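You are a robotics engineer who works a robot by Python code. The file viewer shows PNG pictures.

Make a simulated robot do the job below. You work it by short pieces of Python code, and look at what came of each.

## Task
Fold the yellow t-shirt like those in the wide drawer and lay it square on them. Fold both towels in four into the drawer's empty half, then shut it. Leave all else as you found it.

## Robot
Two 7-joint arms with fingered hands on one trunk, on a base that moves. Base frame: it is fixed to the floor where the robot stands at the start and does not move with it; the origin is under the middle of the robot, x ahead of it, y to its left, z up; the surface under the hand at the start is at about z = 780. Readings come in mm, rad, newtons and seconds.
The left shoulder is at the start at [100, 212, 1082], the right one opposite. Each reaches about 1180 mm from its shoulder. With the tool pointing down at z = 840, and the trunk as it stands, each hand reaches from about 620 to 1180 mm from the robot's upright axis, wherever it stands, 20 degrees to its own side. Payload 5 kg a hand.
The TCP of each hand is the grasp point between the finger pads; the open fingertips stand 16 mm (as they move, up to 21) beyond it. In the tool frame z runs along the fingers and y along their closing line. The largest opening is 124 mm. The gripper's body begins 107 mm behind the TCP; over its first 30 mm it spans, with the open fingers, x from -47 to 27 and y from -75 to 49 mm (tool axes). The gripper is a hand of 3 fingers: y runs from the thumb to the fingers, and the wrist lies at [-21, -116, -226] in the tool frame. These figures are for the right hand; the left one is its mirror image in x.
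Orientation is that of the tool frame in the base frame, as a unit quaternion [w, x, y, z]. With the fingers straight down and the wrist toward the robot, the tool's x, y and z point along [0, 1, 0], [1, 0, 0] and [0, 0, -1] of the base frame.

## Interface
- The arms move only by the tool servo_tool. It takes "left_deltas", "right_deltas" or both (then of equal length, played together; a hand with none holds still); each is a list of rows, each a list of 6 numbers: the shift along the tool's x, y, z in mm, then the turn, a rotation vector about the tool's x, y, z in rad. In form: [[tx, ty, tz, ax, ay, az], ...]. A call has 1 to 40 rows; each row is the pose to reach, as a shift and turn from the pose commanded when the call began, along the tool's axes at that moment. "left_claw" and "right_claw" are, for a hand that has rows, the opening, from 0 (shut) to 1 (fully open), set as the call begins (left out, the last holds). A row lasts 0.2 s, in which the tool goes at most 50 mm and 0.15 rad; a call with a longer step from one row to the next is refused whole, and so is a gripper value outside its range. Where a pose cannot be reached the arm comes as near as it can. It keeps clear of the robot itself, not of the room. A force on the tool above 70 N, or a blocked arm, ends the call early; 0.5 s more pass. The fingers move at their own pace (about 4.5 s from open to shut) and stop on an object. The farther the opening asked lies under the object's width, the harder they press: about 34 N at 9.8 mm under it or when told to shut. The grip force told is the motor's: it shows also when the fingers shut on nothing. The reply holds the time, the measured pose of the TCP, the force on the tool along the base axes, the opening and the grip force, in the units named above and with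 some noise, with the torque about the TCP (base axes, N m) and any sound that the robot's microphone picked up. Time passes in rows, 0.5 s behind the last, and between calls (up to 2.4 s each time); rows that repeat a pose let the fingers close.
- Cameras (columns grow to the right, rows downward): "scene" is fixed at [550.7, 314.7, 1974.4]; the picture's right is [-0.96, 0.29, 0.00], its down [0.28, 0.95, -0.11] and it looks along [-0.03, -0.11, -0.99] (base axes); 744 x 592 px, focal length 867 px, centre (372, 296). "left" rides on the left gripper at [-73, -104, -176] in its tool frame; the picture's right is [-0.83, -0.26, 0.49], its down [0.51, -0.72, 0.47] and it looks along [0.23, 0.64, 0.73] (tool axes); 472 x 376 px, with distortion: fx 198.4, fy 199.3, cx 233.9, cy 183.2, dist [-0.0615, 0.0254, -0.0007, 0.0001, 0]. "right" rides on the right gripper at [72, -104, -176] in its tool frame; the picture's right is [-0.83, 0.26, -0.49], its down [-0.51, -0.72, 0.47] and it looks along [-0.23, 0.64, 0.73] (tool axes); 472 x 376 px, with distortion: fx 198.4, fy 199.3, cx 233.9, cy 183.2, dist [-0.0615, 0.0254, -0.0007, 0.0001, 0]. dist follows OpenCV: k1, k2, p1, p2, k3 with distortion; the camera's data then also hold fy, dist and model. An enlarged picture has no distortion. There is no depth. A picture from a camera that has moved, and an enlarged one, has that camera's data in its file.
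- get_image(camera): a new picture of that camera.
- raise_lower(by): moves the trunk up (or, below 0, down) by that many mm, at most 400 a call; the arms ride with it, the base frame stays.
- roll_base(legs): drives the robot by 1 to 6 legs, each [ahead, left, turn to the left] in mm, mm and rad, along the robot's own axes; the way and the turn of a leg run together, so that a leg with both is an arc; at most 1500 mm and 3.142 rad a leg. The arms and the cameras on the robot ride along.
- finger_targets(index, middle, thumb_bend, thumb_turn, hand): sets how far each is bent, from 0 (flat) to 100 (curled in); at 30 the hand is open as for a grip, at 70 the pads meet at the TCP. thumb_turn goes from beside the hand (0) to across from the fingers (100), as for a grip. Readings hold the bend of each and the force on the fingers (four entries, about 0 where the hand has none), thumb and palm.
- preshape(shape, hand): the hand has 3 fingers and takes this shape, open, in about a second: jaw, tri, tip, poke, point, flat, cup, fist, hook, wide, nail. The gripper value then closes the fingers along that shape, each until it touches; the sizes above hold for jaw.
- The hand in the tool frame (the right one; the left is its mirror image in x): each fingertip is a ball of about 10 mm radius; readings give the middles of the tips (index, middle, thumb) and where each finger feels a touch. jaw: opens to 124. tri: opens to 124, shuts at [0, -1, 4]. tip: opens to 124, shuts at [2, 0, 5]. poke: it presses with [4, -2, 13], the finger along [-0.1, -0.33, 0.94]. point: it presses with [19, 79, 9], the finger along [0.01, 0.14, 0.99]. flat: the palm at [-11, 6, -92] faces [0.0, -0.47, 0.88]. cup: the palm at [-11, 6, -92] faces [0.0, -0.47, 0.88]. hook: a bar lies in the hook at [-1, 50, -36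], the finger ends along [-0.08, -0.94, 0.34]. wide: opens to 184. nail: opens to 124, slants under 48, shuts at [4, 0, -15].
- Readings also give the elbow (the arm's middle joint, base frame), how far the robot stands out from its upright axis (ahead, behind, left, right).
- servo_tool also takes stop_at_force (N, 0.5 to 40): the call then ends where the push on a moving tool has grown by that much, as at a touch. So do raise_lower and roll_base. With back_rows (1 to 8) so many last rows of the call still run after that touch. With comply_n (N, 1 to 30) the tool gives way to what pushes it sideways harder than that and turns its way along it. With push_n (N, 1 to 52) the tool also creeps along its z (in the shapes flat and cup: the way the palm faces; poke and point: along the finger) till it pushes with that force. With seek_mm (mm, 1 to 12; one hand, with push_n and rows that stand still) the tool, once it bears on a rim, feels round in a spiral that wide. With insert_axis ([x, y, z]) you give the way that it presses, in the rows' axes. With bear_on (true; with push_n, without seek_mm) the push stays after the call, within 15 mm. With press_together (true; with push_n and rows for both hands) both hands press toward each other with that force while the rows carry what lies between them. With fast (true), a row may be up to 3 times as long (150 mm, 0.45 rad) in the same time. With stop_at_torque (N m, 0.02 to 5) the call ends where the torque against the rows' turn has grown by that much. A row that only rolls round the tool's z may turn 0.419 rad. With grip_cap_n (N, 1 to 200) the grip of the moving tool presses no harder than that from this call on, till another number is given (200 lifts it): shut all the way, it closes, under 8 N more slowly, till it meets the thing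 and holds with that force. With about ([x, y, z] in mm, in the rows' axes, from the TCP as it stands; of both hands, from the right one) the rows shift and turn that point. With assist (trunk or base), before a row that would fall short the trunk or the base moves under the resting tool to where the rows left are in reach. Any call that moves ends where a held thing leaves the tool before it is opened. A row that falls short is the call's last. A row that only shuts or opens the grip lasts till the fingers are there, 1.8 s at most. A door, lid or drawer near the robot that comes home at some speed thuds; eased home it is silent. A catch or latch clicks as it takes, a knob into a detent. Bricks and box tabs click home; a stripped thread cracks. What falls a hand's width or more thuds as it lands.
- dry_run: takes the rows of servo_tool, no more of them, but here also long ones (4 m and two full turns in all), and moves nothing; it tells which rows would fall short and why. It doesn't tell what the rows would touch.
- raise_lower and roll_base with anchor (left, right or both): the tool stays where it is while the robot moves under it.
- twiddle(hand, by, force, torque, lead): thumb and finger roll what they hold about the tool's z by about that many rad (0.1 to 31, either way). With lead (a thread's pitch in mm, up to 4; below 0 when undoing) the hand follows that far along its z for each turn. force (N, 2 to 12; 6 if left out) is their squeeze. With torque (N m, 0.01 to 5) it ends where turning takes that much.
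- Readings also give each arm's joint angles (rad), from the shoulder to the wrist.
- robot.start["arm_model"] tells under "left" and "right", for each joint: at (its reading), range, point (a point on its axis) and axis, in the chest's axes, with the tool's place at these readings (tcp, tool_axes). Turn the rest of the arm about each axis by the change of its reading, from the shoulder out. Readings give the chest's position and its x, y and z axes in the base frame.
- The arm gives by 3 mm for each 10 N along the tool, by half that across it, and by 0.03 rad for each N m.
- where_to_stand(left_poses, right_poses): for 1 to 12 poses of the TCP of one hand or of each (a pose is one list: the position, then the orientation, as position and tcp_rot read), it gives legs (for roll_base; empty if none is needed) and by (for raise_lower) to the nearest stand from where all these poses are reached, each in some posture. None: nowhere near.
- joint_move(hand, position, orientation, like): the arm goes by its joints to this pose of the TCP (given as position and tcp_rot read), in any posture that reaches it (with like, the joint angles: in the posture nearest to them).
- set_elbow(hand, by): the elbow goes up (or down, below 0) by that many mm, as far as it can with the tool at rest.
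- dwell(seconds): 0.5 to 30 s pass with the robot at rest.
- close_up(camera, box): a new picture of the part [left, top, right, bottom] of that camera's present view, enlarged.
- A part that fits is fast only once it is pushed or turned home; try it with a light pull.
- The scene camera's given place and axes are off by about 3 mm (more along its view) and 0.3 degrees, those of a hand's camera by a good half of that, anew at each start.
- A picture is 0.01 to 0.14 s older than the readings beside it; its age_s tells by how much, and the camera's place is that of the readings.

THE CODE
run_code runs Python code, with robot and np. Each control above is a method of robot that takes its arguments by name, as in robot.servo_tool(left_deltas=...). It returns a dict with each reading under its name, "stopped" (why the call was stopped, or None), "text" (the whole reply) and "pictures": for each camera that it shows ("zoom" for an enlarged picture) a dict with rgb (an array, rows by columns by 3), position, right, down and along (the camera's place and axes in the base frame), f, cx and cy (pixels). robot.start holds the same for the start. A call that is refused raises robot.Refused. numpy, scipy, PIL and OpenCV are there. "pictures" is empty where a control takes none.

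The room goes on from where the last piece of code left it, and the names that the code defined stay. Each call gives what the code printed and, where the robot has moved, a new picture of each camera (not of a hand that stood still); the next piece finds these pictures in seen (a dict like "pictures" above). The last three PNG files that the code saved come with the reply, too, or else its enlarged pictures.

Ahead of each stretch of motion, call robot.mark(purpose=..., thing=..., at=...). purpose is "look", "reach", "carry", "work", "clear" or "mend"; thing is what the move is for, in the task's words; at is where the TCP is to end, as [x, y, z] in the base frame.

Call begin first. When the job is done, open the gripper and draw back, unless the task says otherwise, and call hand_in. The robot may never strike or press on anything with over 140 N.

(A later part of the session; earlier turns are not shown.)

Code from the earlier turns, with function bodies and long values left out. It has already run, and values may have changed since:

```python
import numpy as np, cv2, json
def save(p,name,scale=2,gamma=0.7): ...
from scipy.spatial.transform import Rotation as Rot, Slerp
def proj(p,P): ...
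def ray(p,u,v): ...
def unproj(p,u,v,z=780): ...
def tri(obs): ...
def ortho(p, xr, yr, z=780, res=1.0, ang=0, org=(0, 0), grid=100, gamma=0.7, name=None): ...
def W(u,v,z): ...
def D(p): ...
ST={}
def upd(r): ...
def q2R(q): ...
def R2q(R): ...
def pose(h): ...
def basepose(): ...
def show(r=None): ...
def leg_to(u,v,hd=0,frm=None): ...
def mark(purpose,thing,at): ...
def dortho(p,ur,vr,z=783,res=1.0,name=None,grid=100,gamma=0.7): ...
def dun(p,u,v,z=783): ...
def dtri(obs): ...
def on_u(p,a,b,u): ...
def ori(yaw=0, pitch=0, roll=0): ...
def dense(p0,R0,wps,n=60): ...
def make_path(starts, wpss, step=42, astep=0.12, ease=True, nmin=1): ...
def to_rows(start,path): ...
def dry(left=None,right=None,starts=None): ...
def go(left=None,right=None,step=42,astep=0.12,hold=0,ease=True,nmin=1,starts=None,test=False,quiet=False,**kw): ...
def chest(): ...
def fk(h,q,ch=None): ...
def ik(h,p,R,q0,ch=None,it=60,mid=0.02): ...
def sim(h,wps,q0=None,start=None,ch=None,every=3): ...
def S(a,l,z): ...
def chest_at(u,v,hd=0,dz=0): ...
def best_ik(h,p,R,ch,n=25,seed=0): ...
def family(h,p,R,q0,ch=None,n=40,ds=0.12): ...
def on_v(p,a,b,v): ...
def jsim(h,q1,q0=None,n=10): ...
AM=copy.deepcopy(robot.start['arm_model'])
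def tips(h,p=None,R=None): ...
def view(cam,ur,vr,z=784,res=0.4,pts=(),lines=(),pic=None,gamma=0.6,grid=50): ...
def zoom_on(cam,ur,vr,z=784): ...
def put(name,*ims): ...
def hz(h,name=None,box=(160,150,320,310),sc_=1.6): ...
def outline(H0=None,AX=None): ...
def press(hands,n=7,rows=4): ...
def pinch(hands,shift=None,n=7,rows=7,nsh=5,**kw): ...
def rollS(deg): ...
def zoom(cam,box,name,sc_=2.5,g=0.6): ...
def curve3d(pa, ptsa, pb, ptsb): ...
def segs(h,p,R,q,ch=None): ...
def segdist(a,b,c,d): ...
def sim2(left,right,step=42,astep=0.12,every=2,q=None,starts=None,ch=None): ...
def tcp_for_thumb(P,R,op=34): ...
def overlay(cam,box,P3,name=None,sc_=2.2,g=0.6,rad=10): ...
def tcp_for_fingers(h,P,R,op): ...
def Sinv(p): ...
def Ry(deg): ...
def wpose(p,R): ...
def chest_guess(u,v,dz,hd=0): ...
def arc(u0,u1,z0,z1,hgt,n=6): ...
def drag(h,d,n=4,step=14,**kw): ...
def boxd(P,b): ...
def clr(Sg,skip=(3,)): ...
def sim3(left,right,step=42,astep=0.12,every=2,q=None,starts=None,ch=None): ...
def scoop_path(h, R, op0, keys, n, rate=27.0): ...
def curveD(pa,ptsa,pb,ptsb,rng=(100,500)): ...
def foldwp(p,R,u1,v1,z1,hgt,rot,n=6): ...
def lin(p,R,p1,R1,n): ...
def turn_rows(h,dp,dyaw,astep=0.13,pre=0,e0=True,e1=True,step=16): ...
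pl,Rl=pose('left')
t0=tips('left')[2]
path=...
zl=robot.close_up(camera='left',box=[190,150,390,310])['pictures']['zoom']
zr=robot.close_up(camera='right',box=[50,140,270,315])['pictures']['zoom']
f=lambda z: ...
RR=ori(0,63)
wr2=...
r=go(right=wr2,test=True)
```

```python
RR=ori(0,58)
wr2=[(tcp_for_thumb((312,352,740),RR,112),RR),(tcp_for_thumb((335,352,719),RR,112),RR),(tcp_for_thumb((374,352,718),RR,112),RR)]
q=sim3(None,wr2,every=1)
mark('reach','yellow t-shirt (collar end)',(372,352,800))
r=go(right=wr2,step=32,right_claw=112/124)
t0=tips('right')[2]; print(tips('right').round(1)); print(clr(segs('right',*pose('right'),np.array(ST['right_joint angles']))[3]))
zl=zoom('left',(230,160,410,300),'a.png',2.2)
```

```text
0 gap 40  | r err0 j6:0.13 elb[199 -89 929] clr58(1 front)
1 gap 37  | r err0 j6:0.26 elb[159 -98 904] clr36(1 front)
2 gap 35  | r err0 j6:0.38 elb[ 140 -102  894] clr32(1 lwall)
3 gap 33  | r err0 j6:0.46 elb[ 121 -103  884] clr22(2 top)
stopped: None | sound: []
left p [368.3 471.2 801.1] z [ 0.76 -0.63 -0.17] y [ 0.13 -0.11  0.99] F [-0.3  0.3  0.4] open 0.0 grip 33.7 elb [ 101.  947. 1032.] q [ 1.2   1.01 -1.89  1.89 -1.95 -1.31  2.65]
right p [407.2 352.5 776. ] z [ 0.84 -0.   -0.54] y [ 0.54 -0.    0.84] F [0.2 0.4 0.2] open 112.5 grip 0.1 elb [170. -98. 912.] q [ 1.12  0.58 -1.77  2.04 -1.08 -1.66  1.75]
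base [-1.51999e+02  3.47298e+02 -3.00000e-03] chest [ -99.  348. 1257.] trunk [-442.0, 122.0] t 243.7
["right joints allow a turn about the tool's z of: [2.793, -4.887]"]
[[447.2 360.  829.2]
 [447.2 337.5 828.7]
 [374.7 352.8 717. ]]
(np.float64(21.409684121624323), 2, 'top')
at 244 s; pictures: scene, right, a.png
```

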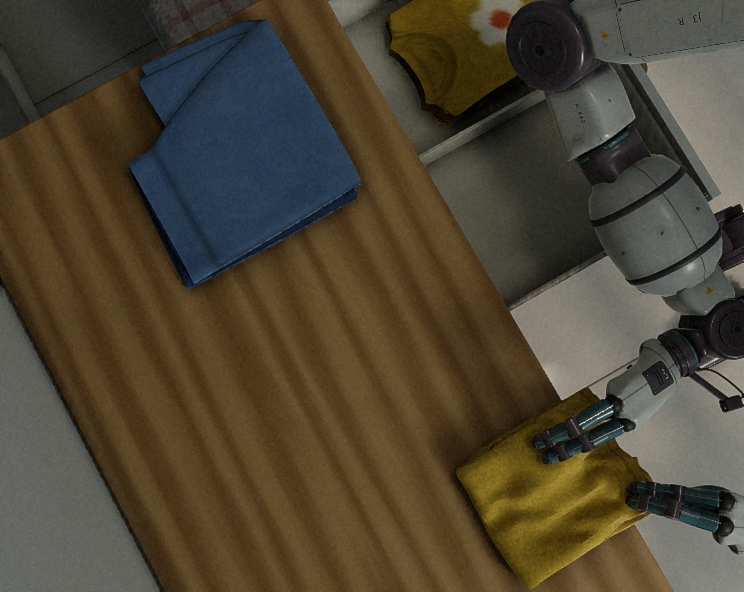

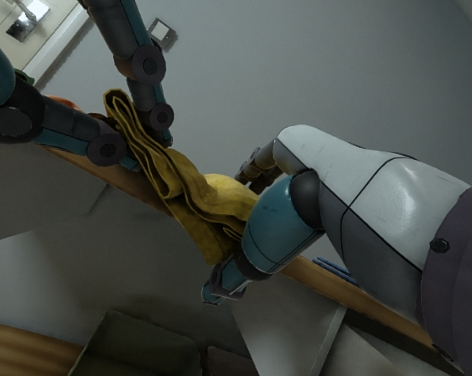

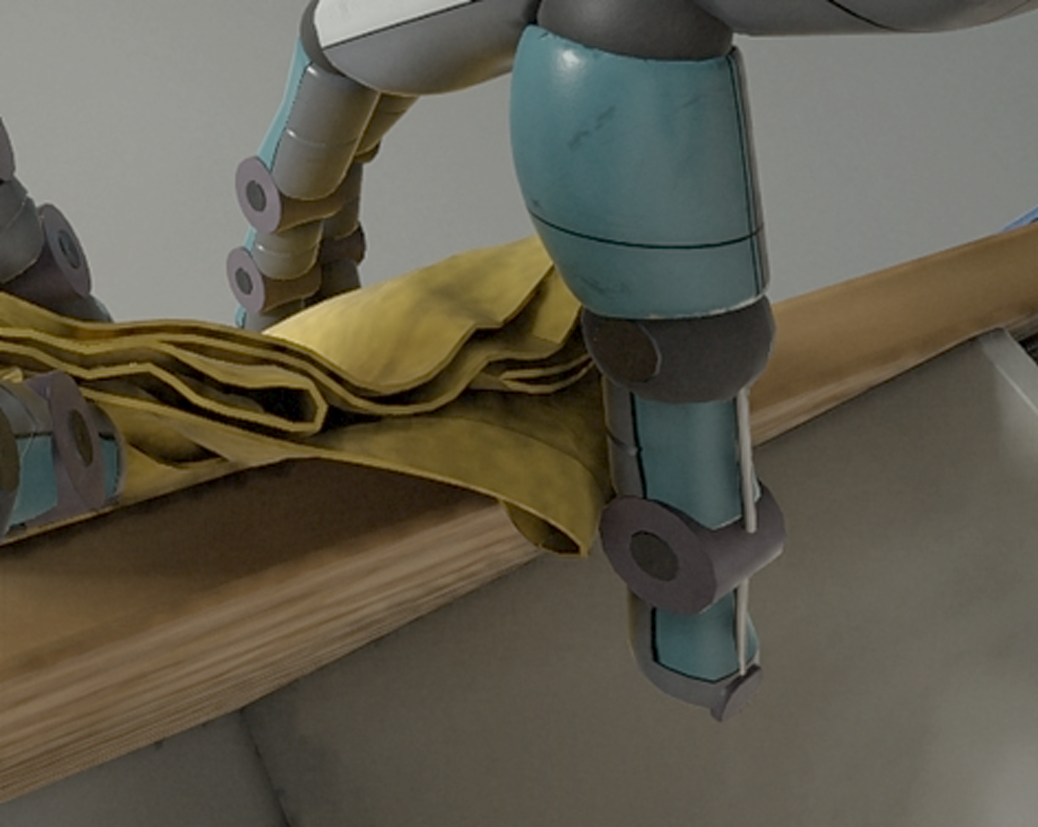

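```python
pr,Rr=pose('right')
path=scoop_path('right',Rr,112.5,[(0,t0),(2,(376,352,729)),(4,(365,352,740)),(6,(354,352,754)),(9,(353,352,774)),(13,(361,352,785)),(17,(367,352,787))],24)
r=upd(robot.servo_tool(right_deltas=to_rows((pr,Rr),path),right_claw=0)); show(r); print(tips('right').round(1))
zl=robot.close_up(camera='left',box=[200,140,400,300])['pictures']['zoom']; zr=robot.close_up(camera='right',box=[90,110,300,280])['pictures']['zoom']
big=lambda z,s=1.6:cv2.resize((255*(z['rgb']/255.)**0.55).astype(np.uint8),None,fx=s,fy=s,interpolation=cv2.INTER_CUBIC)
put('a.png',big(zl),big(zr))
put('b.png',view('scene',(300,640),(270,550),z=795,res=0.55),view('scene',(20,400),(-380,-80),z=658,res=0.6))
```

```text
stopped: None | sound: []
left p [368.2 471.2 801.2] z [ 0.76 -0.63 -0.17] y [ 0.13 -0.11  0.99] F [-0.4  0.4  0.3] open 0.0 grip 33.3 elb [ 100.  948. 1032.] q [ 1.2   1.01 -1.89  1.89 -1.95 -1.31  2.65]
right p [370.5 351.5 800.2] z [ 0.85  0.   -0.53] y [ 0.53 -0.    0.85] F [ 0.8 -0.4  3.4] open 0.0 grip 34.4 elb [ 159. -102.  908.] q [ 1.09  0.6  -1.78  2.13 -1.13 -1.72  1.69]
base [-1.51999e+02  3.47298e+02 -3.00000e-03] chest [ -99.  348. 1257.] trunk [-442.0, 122.0] t 251.4
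[[378.  360.6 802.5]
 [379.1 341.6 802.3]
 [365.4 352.9 784.5]]
at 252 s; pictures: scene, right, a.png, b.png
```

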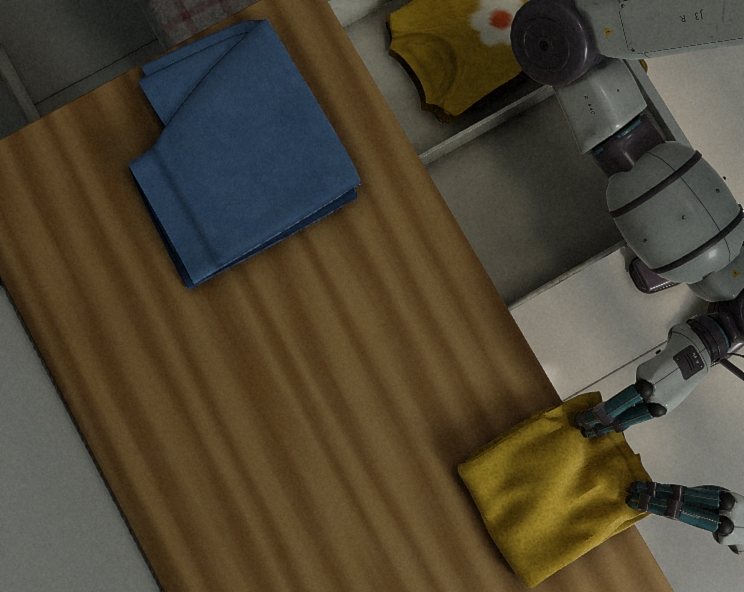

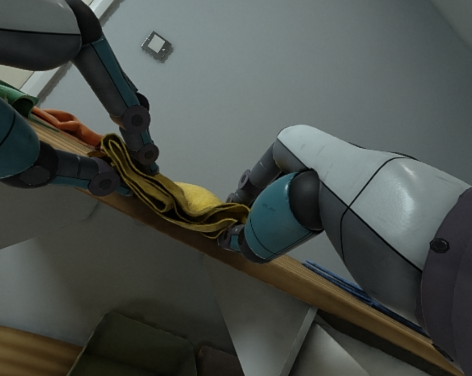

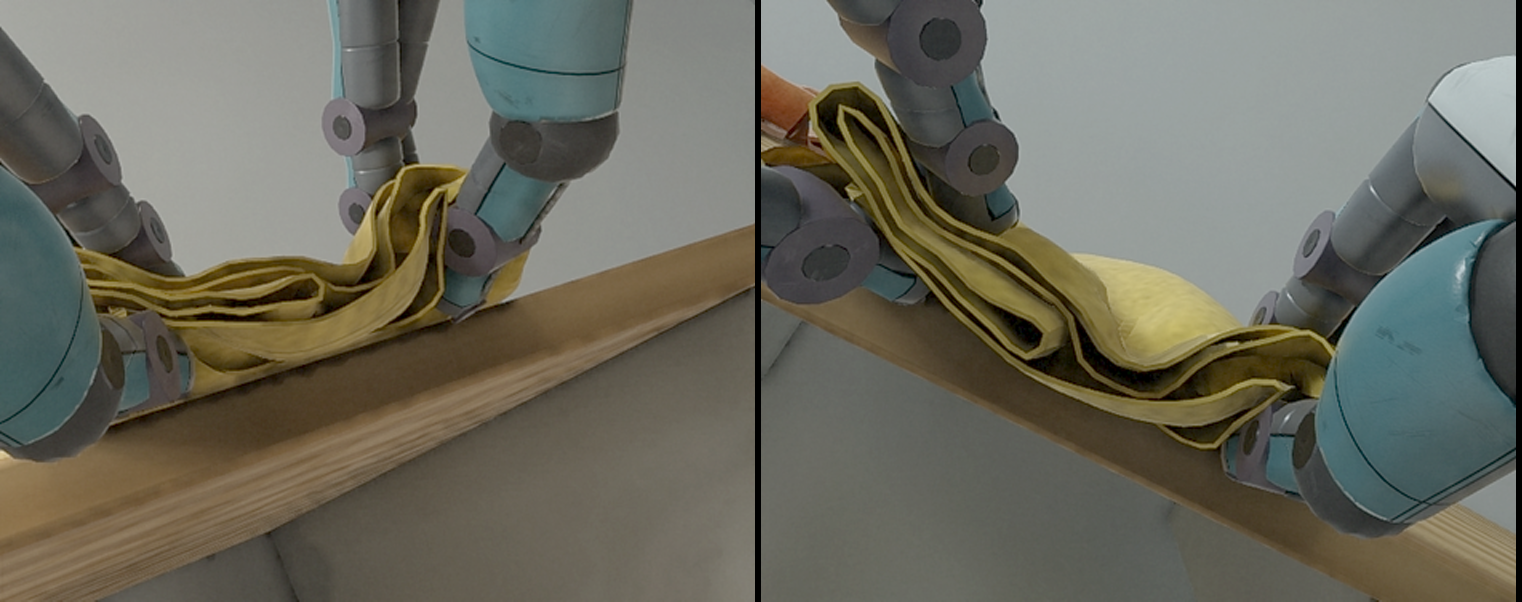

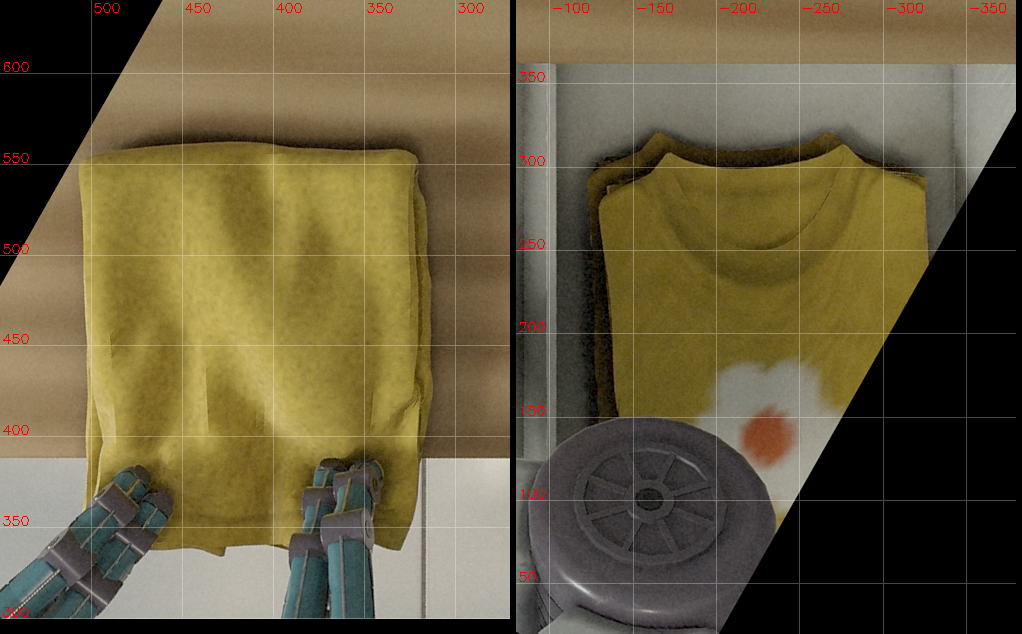

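```python
print([k for k in ST.keys()])
print([ (k,ST[k]) for k in ST if 'stand' in k])
S0=robot.start['pictures']
put('a.png',big(S0['right'],1.6),big(S0['left'],1.6))
pl_=robot.get_image(camera='left')['pictures']['left']; pr_=robot.get_image(camera='right')['pictures']['right']
put('b.png',big(pl_,1.6),big(pr_,1.6))
save(S0['scene'],'c.png',1.4,0.6)
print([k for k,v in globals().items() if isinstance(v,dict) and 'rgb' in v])
```

```text
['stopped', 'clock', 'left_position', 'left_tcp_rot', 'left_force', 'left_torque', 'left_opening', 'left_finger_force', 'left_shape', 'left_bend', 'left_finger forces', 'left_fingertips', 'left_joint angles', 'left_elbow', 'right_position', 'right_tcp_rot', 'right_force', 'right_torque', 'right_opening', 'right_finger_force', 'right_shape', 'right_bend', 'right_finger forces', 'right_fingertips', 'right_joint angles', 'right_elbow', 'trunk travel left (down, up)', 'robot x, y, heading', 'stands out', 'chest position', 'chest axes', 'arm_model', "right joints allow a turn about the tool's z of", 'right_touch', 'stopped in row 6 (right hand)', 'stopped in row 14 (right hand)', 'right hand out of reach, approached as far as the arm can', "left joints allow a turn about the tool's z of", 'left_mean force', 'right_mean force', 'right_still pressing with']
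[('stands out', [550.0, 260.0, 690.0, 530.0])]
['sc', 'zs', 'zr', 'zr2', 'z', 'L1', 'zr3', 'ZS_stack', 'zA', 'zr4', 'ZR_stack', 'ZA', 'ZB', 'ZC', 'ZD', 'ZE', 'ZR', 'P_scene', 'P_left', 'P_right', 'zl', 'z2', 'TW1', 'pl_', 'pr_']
at 252 s; pictures: a.png, b.png, c.png
```

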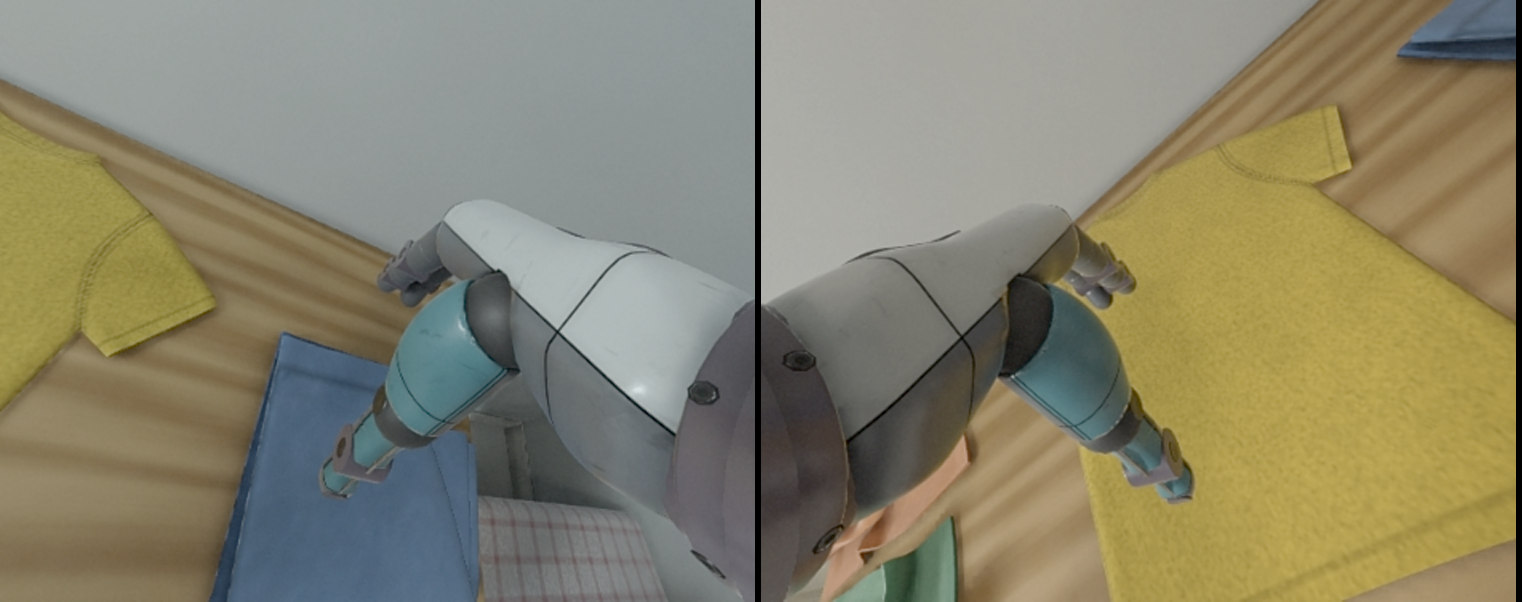

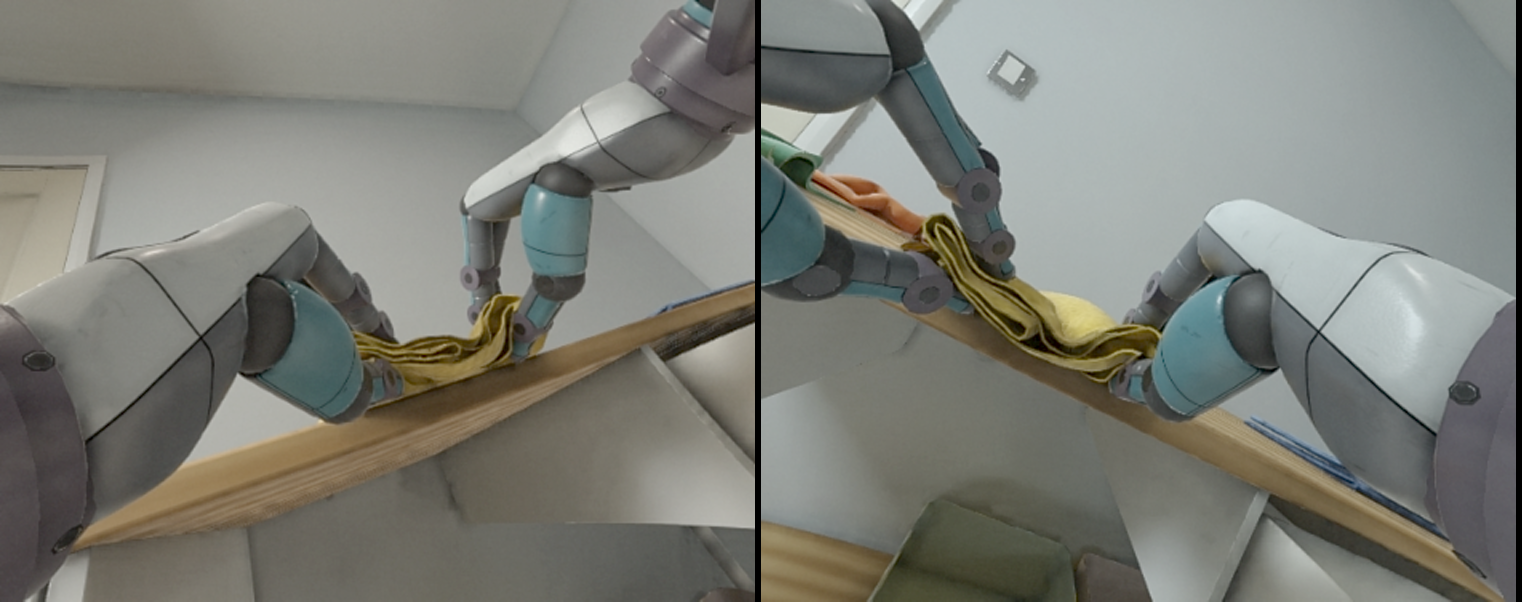

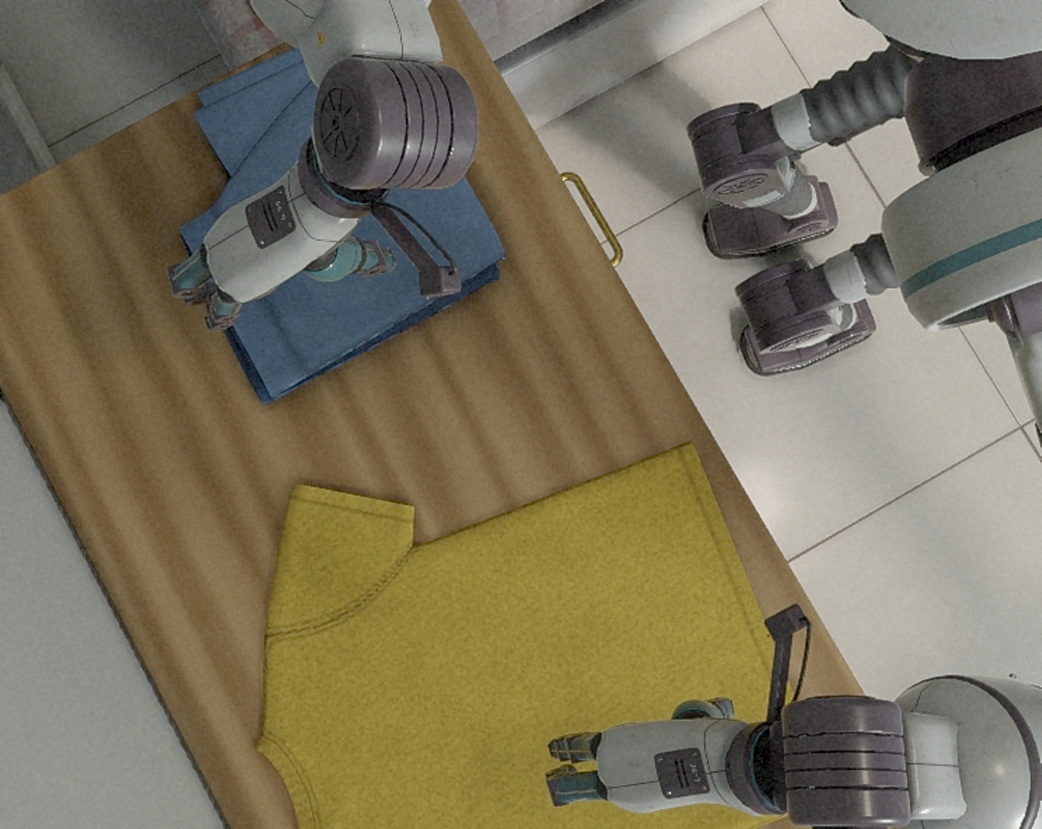

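```python
print(dun(S0['scene'],386,91,150),dun(S0['scene'],543,4,150),dun(S0['scene'],386,91,300),dun(S0['scene'],400,20,500))
print(ST['chest axes'], [np.round(a,2) for a in AM['right']['range']])
```

```text
[ 256.21691142 -373.3567573   150.        ] [-142.6634643  -374.67581606  150.        ] [ 285.0825752  -327.61289986  300.        ] [ 237.30895775 -367.62975453  500.        ]
[[0.8723, 0.2015, -0.4454], [-0.2251, 0.9743, 0.0], [0.434, 0.1002, 0.8953]] [array([-1.18,  3.  ]), array([-0.43,  2.6 ]), array([-2.6,  2.6]), array([0.  , 2.54]), array([-2.89,  2.89]), array([-2.04,  2.04]), array([-3.03,  3.03])]
at 252 s; pictures: none, as the robot has not moved
```

```python
pl,Rl=pose('left'); pr,Rr=pose('right'); RL0,RR0=Rl.copy(),Rr.copy()
def pair(u,vc,z,rl,rr,hw=60): return (np.array([u,vc+hw,z+1.]),Ry(-rl)@RL0),(np.array([u,vc-hw,z]),Ry(-rr)@RR0)
seq=[pair(378,411.5,830,6,5),pair(415,411.5,905,28,24,61),pair(480,411.5,975,52,44,62),pair(520,411.5,1010,64,52,62)]
wl=[a for a,b in seq]; wr=[b for a,b in seq]
q=sim3(wl,wr,every=2); r=go(left=wl,right=wr,test=True)
c,C=chest(); bu,bv,_=basepose(); d=np.array([-490-bu,-110-bv,0]); ch2=(c+d,C)
st={'left':(wl[-1][0]+d,wl[-1][1]),'right':(wr[-1][0]+d,wr[-1][1])}; print(st['left'][0],st['right'][0])
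seq=[pair(120,-200,960,66,52,62),pair(88,-233,880,70,55,62),pair(76,-233,855,72,56,62),pair(130,-233,815,82,64,62),pair(200,-233,755,94,74,62),pair(250,-233,700,105,82,62)]
q2=sim3([a for a,b in seq],[b for a,b in seq],every=1,q=q,starts=st,ch=ch2)
```

```text
0 gap 36  | l err0 j7:0.34 elb[  92  959 1046] clr51(2 top) | r err0 j4:0.32 elb[ 135 -111  898] clr65(1 front)
2 gap 37  | l err0 j7:0.33 elb[  70  986 1089] clr87(2 top) | r err0 j4:0.17 elb[ 138 -110  899] clr98(1 front)
4 gap 38  | l err0 j4:0.24 elb[  56 1002 1122] clr129(2 top) | r err0 j4:0.11 elb[161 -92 902] clr113(1 front)
6 gap 40  | l err0 j4:0.20 elb[  60 1007 1148] clr177(2 top) | r err0 j4:0.14 elb[199 -64 914] clr147(1 front)
8 gap 40  | l err0 j4:0.23 elb[  89 1004 1185] clr222(2 top) | r err0 j6:0.14 elb[245 -36 940] clr138(1 top)
10 gap 40  | l err0 j4:0.31 elb[ 120  995 1224] clr251(2 top) | r err0 j6:0.10 elb[277 -21 970] clr143(1 top)
11 rows: every row is in reach
left fingertips at the last pose, as now bent (base frame): [[408.0, 569.0, 1013.0], [409.0, 583.0, 1000.0], [388.0, 574.0, 1003.0]]
right fingertips at the last pose, as now bent (base frame): [[434.0, 468.0, 1004.0], [438.0, 450.0, 1003.0], [414.0, 456.0, 1002.0]]
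[ 181.99933758   16.20199918 1011.        ] [ 181.99933758 -107.79800082 1010.        ]
0 gap 40  | l err0 j4:0.28 elb[-206  531 1212] clr300(2 front) | r err0 j6:0.11 elb[ -70 -502  973] clr204(1 front)
1 gap 40  | l err0 j4:0.25 elb[-182  516 1192] clr291(2 front) | r err0 j6:0.14 elb[ -92 -543  975] clr232(1 front)
2 gap 40  | l err0 j4:0.22 elb[-159  497 1168] clr277(2 front) | r err0 j6:0.19 elb[-122 -584  978] clr259(1 front)
3 gap 40  | l err0 j4:0.21 elb[-139  477 1139] clr257(2 front) | r err0 j4:0.16 elb[-157 -624  983] clr278(2 front)
4 gap 40  | l err0 j4:0.20 elb[-128  457 1107] clr230(2 front) | r err0 j4:0.12 elb[-195 -658  989] clr250(2 front)
5 gap 40  | l err0 j4:0.22 elb[-126  441 1075] clr195(2 front) | r err0 j4:0.12 elb[-227 -679  993] clr214(2 front)
6 gap 40  | l err0 j4:0.24 elb[-135  433 1046] clr155(2 front) | r err0 j4:0.13 elb[-251 -690  991] clr175(2 front)
7 gap 40  | l err0 j4:0.28 elb[-143  430 1031] clr120(2 front) | r err0 j4:0.16 elb[-260 -689  985] clr140(2 front)
8 gap 40  | l err0 j4:0.40 elb[-125  419 1038] clr113(2 front) | r err0 j4:0.29 elb[-235 -672  977] clr132(2 front)
9 gap 40  | l err0 j4:0.53 elb[-106  404 1045] clr116(2 front) | r err0 j4:0.43 elb[-211 -654  971] clr126(2 rwall)
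10 gap 40  | l err0 j4:0.67 elb[ -86  386 1051] clr123(2 front) | r err0 j6:0.54 elb[-187 -633  966] clr99(2 rwall)
11 gap 40  | l err0 j4:0.82 elb[ -63  363 1059] clr90(2 top) | r err0 j6:0.56 elb[-163 -610  963] clr70(2 rwall)
12 gap 40  | l err0 j3:0.91 elb[ -42  334 1061] clr52(2 top) | r err0 j6:0.57 elb[-138 -583  960] clr42(2 rwall)
13 gap 40  | l err0 j3:0.93 elb[ -39  319 1051] clr37(2 top) | r err0 j6:0.58 elb[-127 -571  960] clr30(2 rwall)
at 252 s; pictures: scene
```

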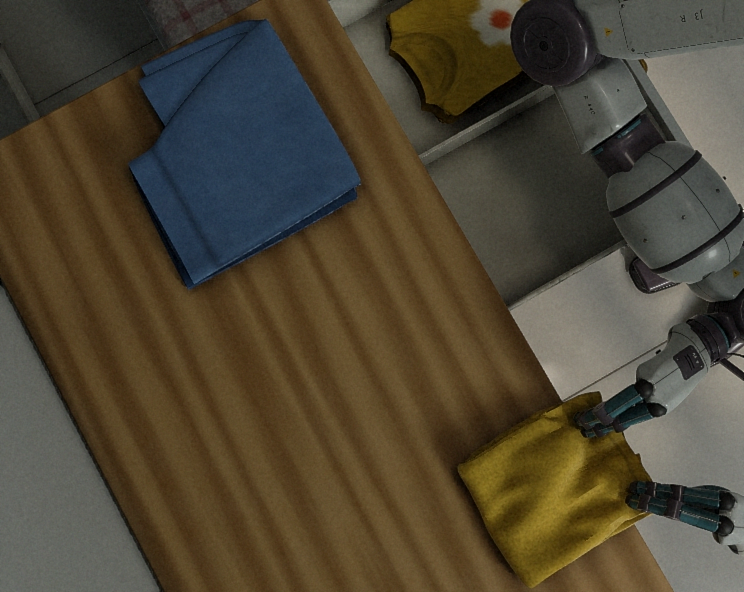

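```python
mark('carry','yellow t-shirt',(520,350,1010))
r=go(left=wl,right=wr,step=32,hold=1)
put('a.png',big(robot.get_image(camera='left')['pictures']['left']),big(robot.get_image(camera='right')['pictures']['right']))
```

```text
stopped: None | sound: []
left p [ 521.3  473.4 1010.5] z [ 0.18 -0.63 -0.76] y [ 0.94 -0.11  0.32] F [-0.5  0.1 -0.3] open 0.0 grip 34.4 elb [ 131.  990. 1258.] q [ 2.15  1.18 -1.99  2.2   0.32 -0.36  1.9 ]
right p [ 520.9  350.4 1007.8] z [ 0.1  -0.   -0.99] y [ 0.99 -0.    0.1 ] F [ 0.2  0.5 -0.8] open 0.0 grip 34.1 elb [ 301.  -68. 1043.] q [ 1.5   0.51 -1.05  2.15  0.51 -1.81  1.19]
base [-1.51999e+02  3.47298e+02 -3.00000e-03] chest [ -99.  348. 1257.] trunk [-442.0, 122.0] t 254.5
["left joints allow a turn about the tool's z of: [6.283, -2.967]", "right joints allow a turn about the tool's z of: [1.396, -4.363]"]
at 256 s; pictures: scene, right, left, a.png
```

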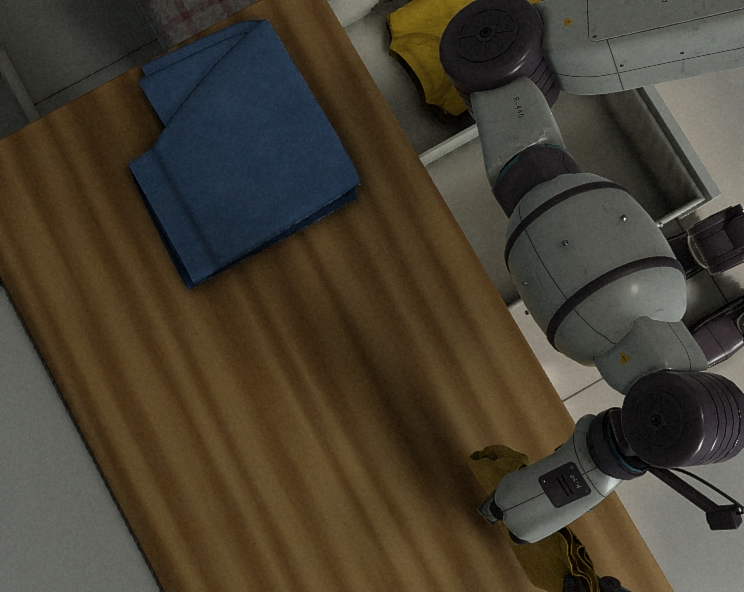

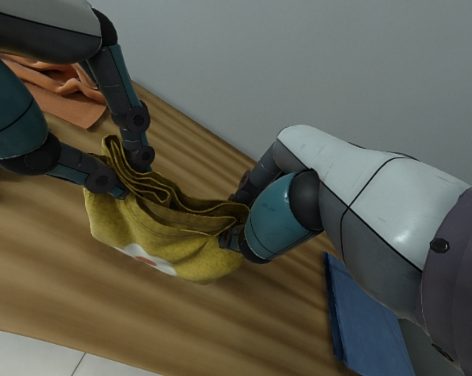

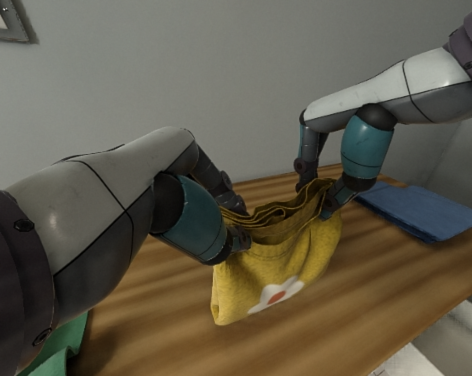

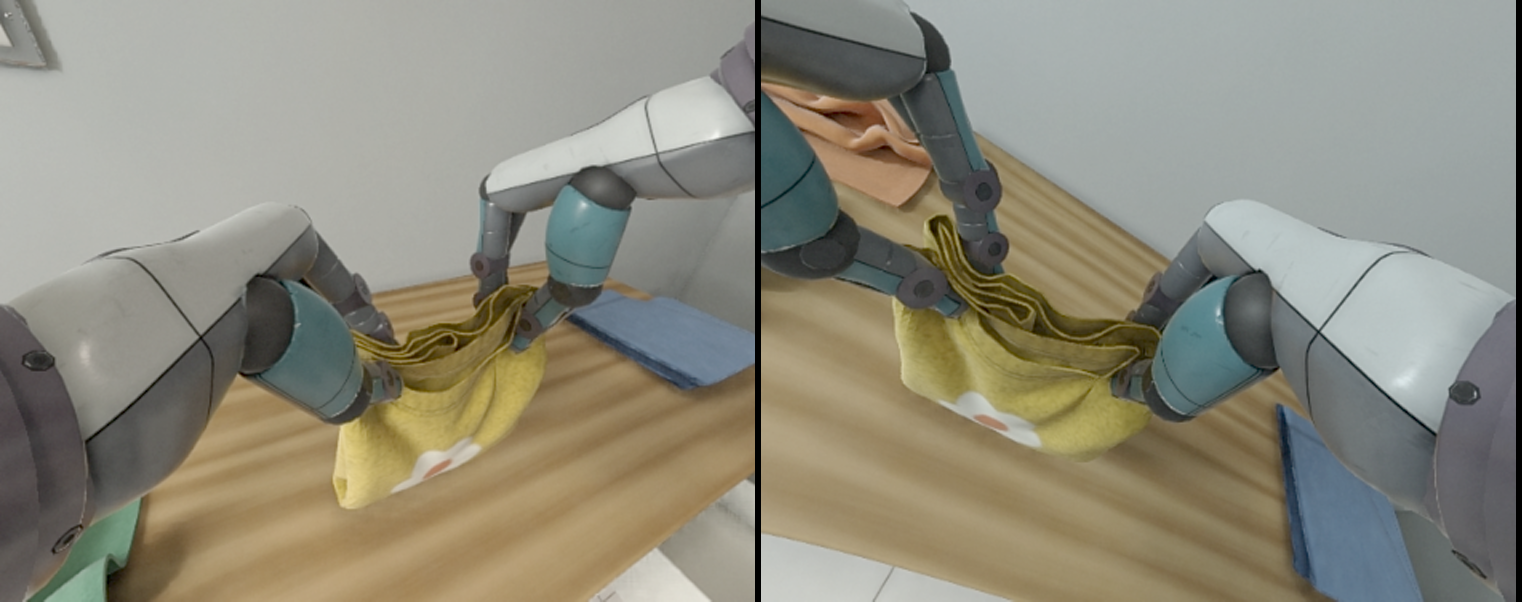

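```python
bu,bv,bt=basepose()
l1=leg_to(-350,305,0); l2=leg_to(-520,-110,0,frm=(-350,305,0))
mark('carry','yellow t-shirt',(153,-107,1008))
r=upd(robot.roll_base(legs=[l1,l2])); show(r)
put('a.png',big(robot.get_image(camera='left')['pictures']['left']),big(robot.get_image(camera='right')['pictures']['right']))
```

```text
stopped: None | sound: []
left p [ 155.9   18.9 1010. ] z [ 0.18 -0.63 -0.75] y [ 0.94 -0.11  0.31] F [-0.2 -0.3 -0.4] open 0.0 grip 33.9 elb [-237.  533. 1259.] q [ 2.15  1.18 -1.99  2.2   0.33 -0.36  1.9 ]
right p [ 156.  -104.4 1007.5] z [ 0.1  0.  -1. ] y [1.  0.  0.1] F [ 0.1  0.5 -0.5] open 0.0 grip 33.5 elb [ -62. -524. 1043.] q [ 1.5   0.51 -1.05  2.15  0.52 -1.81  1.19]
base [-5.18415e+02 -1.11236e+02  5.00000e-03] chest [-463. -110. 1257.] trunk [-442.0, 121.0] t 261.8
at 262 s; pictures: scene, right, left, a.png
```

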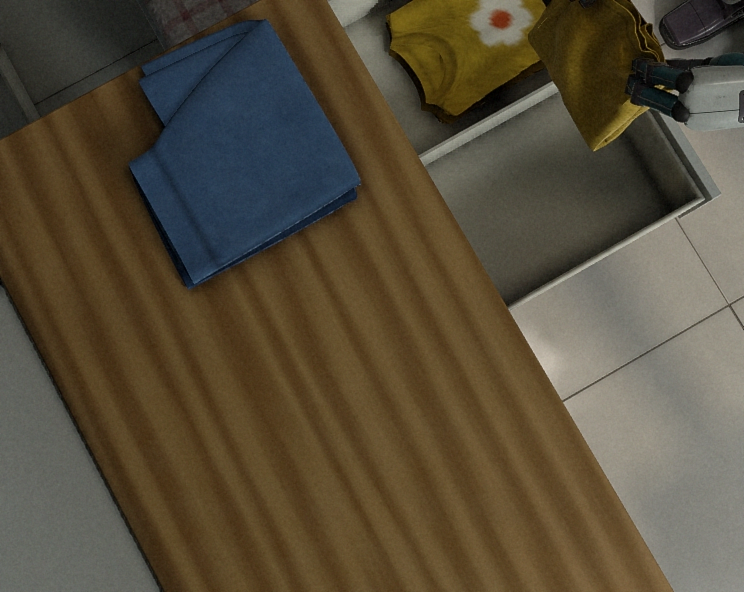

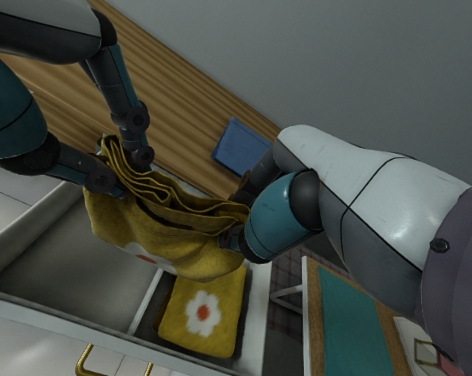

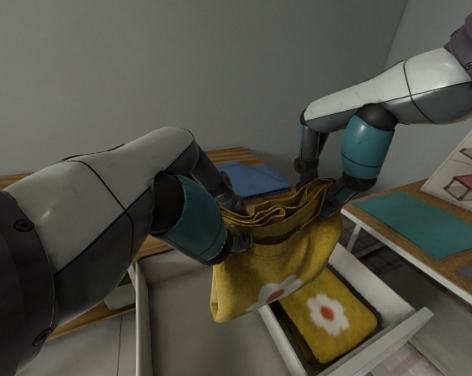

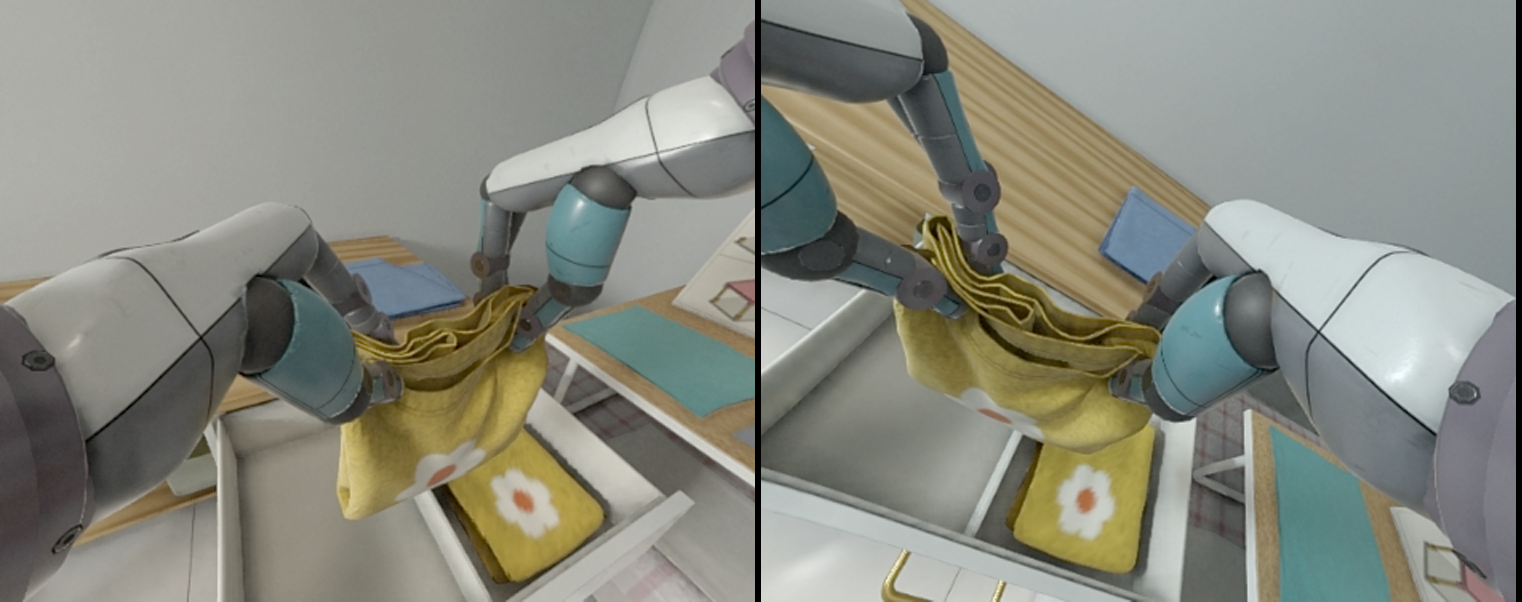

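```python
A=robot.get_image(camera='left')['pictures']['left']; B=robot.get_image(camera='right')['pictures']['right']
print('side table corner',dtri([(A,548/1.6,335/1.6),(B,486/1.6,410/1.6)]),'board',dtri([(A,672/1.6,305/1.6),(B,631/1.6,507/1.6)]))
zl=robot.close_up(camera='left',box=[200,200,440,376])['pictures']['zoom']; zr=robot.close_up(camera='right',box=[70,200,290,376])['pictures']['zoom']
put('a.png',big(zl),big(zr))
put('b.png',view('left',(20,330),(-380,-80),z=658,res=0.6,pic=zl),view('right',(20,330),(-380,-80),z=658,res=0.6,pic=zr),view('scene',(20,330),(-380,-80),z=658,res=0.6))
```

```text
side table corner (array([ 317.1, -413.9,  806.6]), [array([-1. , -1.1]), array([-0.2,  1.5])]) board (array([ 311.2, -866.3,  774.1]), [array([0.7, 0.2]), array([-0.3, -0.8])])
at 262 s; pictures: a.png, b.png
```

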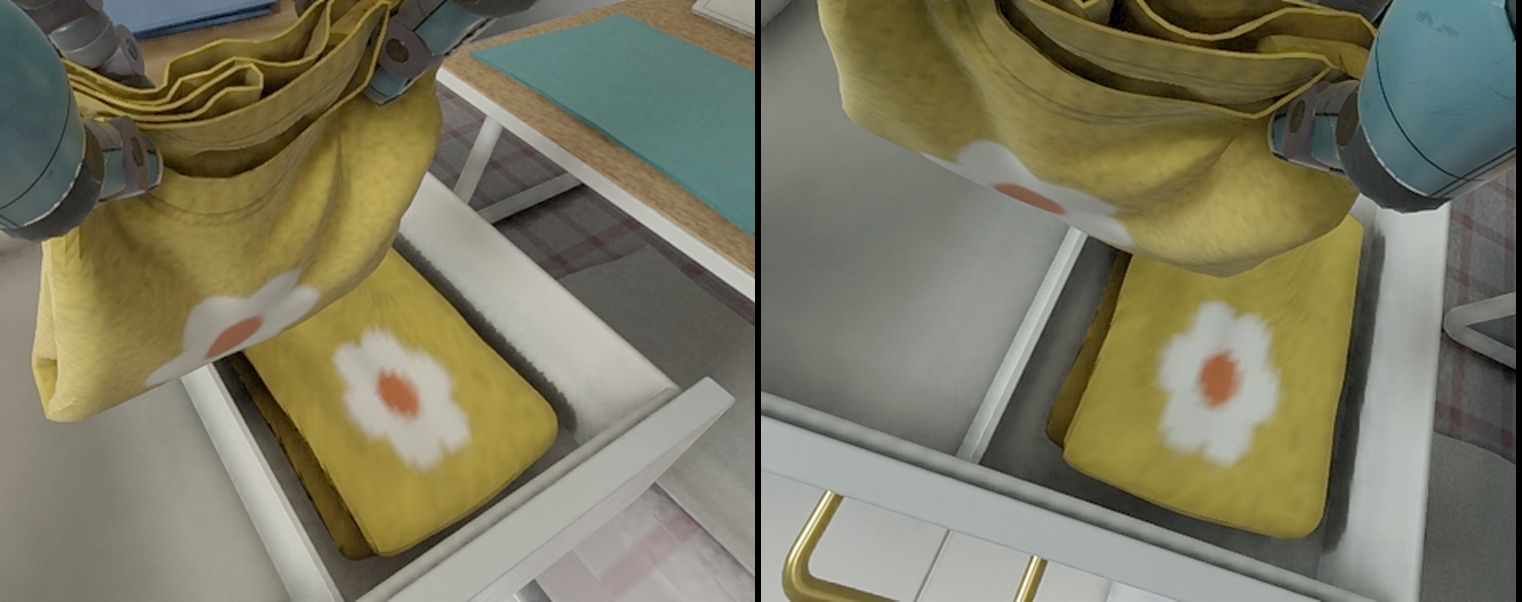

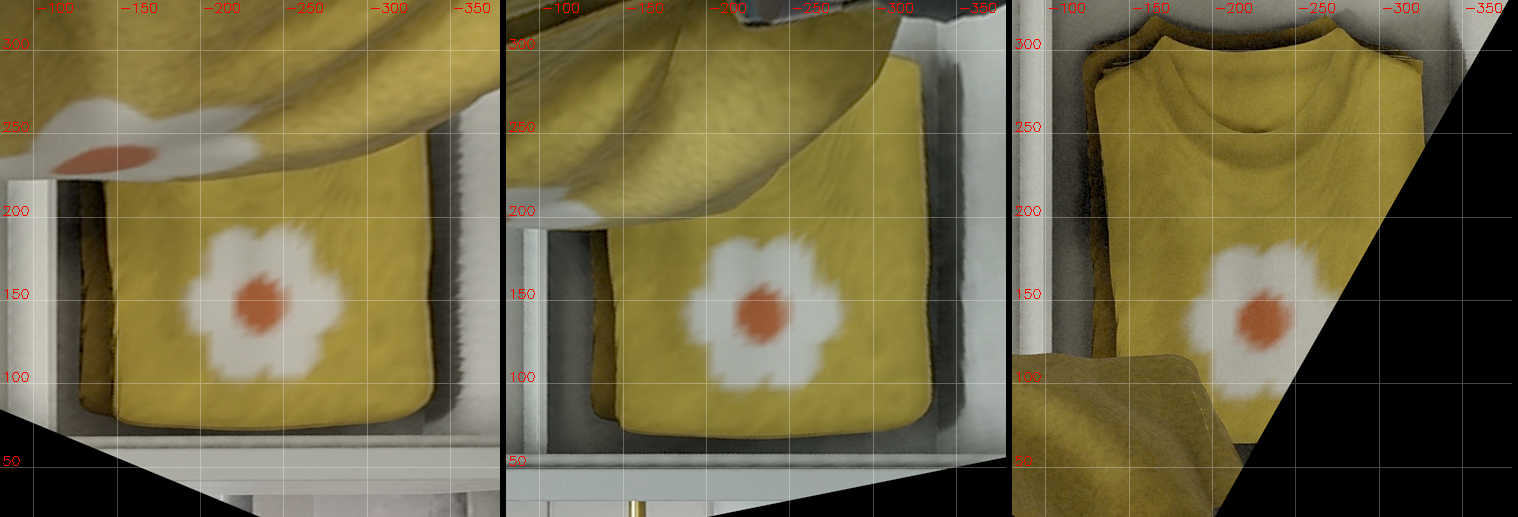

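```python
sc=robot.get_image(camera='scene')['pictures']['scene']
print('flower',dtri([(zl,235/1.6,337/1.6),(zr,267/1.6,198/1.6)]))
print('stack flower',dtri([(zl,398/1.6,394/1.6),(zr,(1219-761)/1.6,379/1.6)]))
print('bl corner',dtri([(zl,52/1.6,420/1.6),(sc,595,151)]),dtri([(zl,52/1.6,420/1.6),(zr,87/1.6,118/1.6)]))
print('br corner',dun(sc,528,38,820),dun(sc,528,38,830),dun(sc,595,151,820),dun(sc,562,92,820))
zoom('scene',(490,0,700,170),'a.png',1.5)
```

```text
flower (array([131.9, -45. , 872.8]), [array([1.7, 2.1]), array([ 0.7, -2.9])])
stack flower (array([ 140.3, -227.6,  671.9]), [array([1.8, 1.7]), array([ 0.2, -2.5])])
bl corner (array([168.9,  39.3, 793.5]), [array([-3.6,  1.7]), array([-1.1, -1.9])]) (array([147.4,  39.7, 831. ]), [array([3.5, 5.3]), array([ 1.7, -6.3])])
br corner [ 176.19463703 -137.77101764  820.        ] [ 179.92909407 -134.99224468  830.        ] [178.91535489  45.67071079 820.        ] [175.13177603 -48.06036373 820.        ]
at 262 s; pictures: a.png
```

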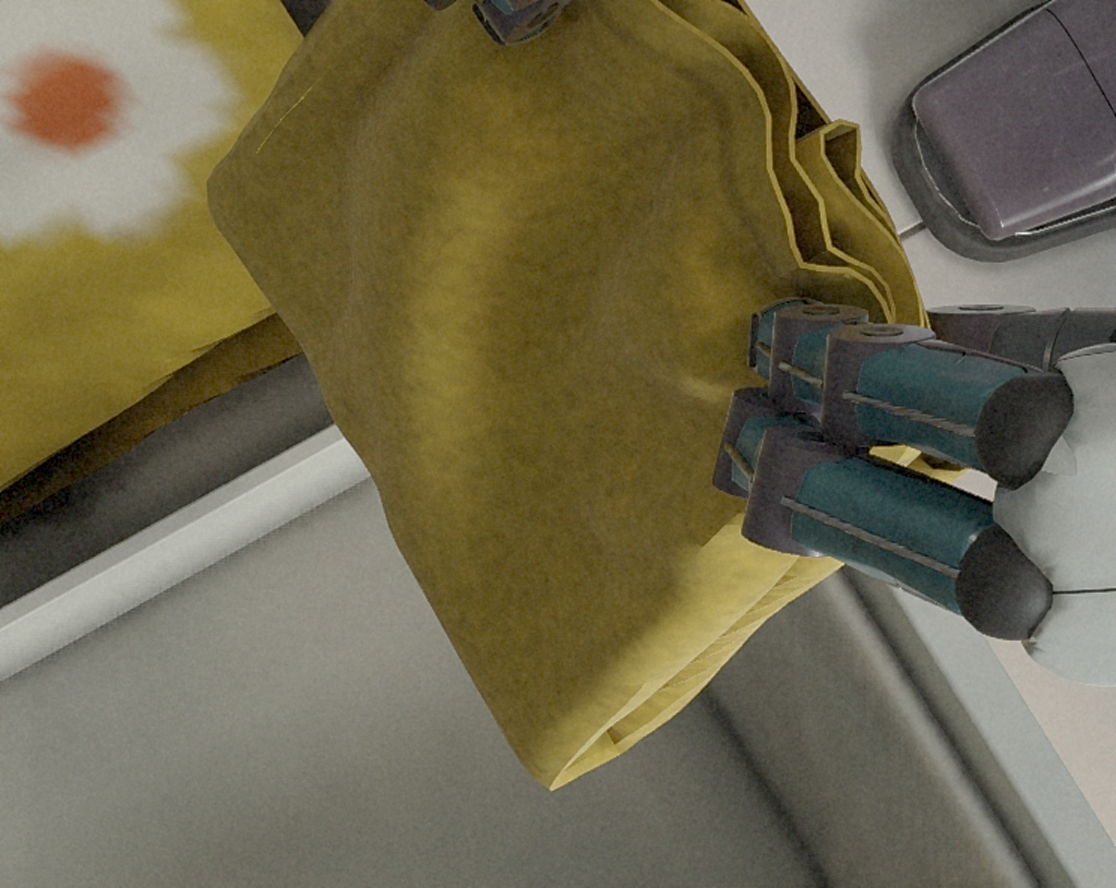

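```python
def pair2(u,vc,z,rl,rr,hw=62,tl=2.3):
    Rz=Rot.from_euler('z',tl,degrees=True).as_matrix(); d=Rz@[0,hw,0]
    return (np.array([u,vc,z+2.])+d,Rz@Ry(-rl)@RL0),(np.array([u,vc,z])-d,Rz@Ry(-rr)@RR0)
seq=[pair2(130,-150,985,65,52),pair2(104,-226,945,67,53),pair2(92,-237,895,69,54),pair2(66,-237,866,71,55),pair2(84,-237,846,75,58),pair2(132,-235,813,83,64)]
wl=[a for a,b in seq]; wr=[b for a,b in seq]
q=sim3(wl,wr,every=3,step=24); r=go(left=wl,right=wr,test=True,step=24)
if 'every row' in r['text']:
    mark('carry','yellow t-shirt',(250,-293,700))
    r=go(left=wl[:4],right=wr[:4],step=26,hold=1)
    put('a.png',big(robot.get_image(camera='left')['pictures']['left']),big(robot.get_image(camera='right')['pictures']['right']))
    z=zoom('scene',(400,0,640,190),'b.png',1.8)
```

```text
0 gap 40  | l err0 j4:0.30 elb[-231  531 1247] clr292(2 front) | r err0 j6:0.21 elb[ -68 -540 1047] clr278(1 front)
3 gap 40  | l err0 j4:0.24 elb[-188  503 1199] clr274(2 front) | r err0 j4:0.26 elb[-114 -614 1060] clr295(2 front)
6 gap 40  | l err0 j4:0.22 elb[-148  463 1143] clr249(2 front) | r err0 j4:0.20 elb[-174 -678 1076] clr270(2 front)
9 gap 40  | l err0 j4:0.25 elb[-137  427 1079] clr198(2 front) | r err0 j4:0.18 elb[-227 -715 1082] clr218(2 front)
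12 gap 40  | l err0 j4:0.27 elb[-167  423 1027] clr135(2 front) | r err0 j4:0.16 elb[-253 -722 1066] clr155(2 front)
15 gap 40  | l err0 j4:0.47 elb[-147  404 1027] clr111(2 front) | r err0 j4:0.39 elb[-216 -691 1046] clr132(2 front)
16 gap 40  | l err0 j4:0.51 elb[-144  401 1026] clr112(2 front) | r err0 j4:0.43 elb[-209 -686 1043] clr133(2 front)
17 rows: every row is in reach
left fingertips at the last pose, as now bent (base frame): [[171.0, -149.0, 817.0], [169.0, -136.0, 803.0], [150.0, -146.0, 813.0]]
right fingertips at the last pose, as now bent (base frame): [[200.0, -251.0, 808.0], [205.0, -268.0, 807.0], [181.0, -263.0, 811.0]]
stopped: None | sound: []
left p [  62.4 -175.3  868.3] z [ 0.11 -0.63 -0.77] y [ 0.98 -0.07  0.2 ] F [-0.3 -0.  -0.2] open 0.0 grip 34.0 elb [-105.  415. 1130.] q [ 1.73  0.78 -1.88  2.26 -0.04 -0.87  2.22]
right p [  68.4 -299.6  865.8] z [ 0.06  0.   -1.  ] y [1.   0.04 0.06] F [ 0.   0.6 -0.3] open 0.0 grip 33.9 elb [-263. -718. 1048.] q [ 1.12  1.04 -0.99  2.36  0.47 -1.38  1.15]
base [-5.18482e+02 -1.11528e+02  5.00000e-03] chest [-464. -110. 1257.] trunk [-442.0, 121.0] t 265.6
["left joints allow a turn about the tool's z of: [5.76, -1.745]", "right joints allow a turn about the tool's z of: [0.698, -4.363]"]
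at 267 s; pictures: scene, right, left, a.png, b.png
```

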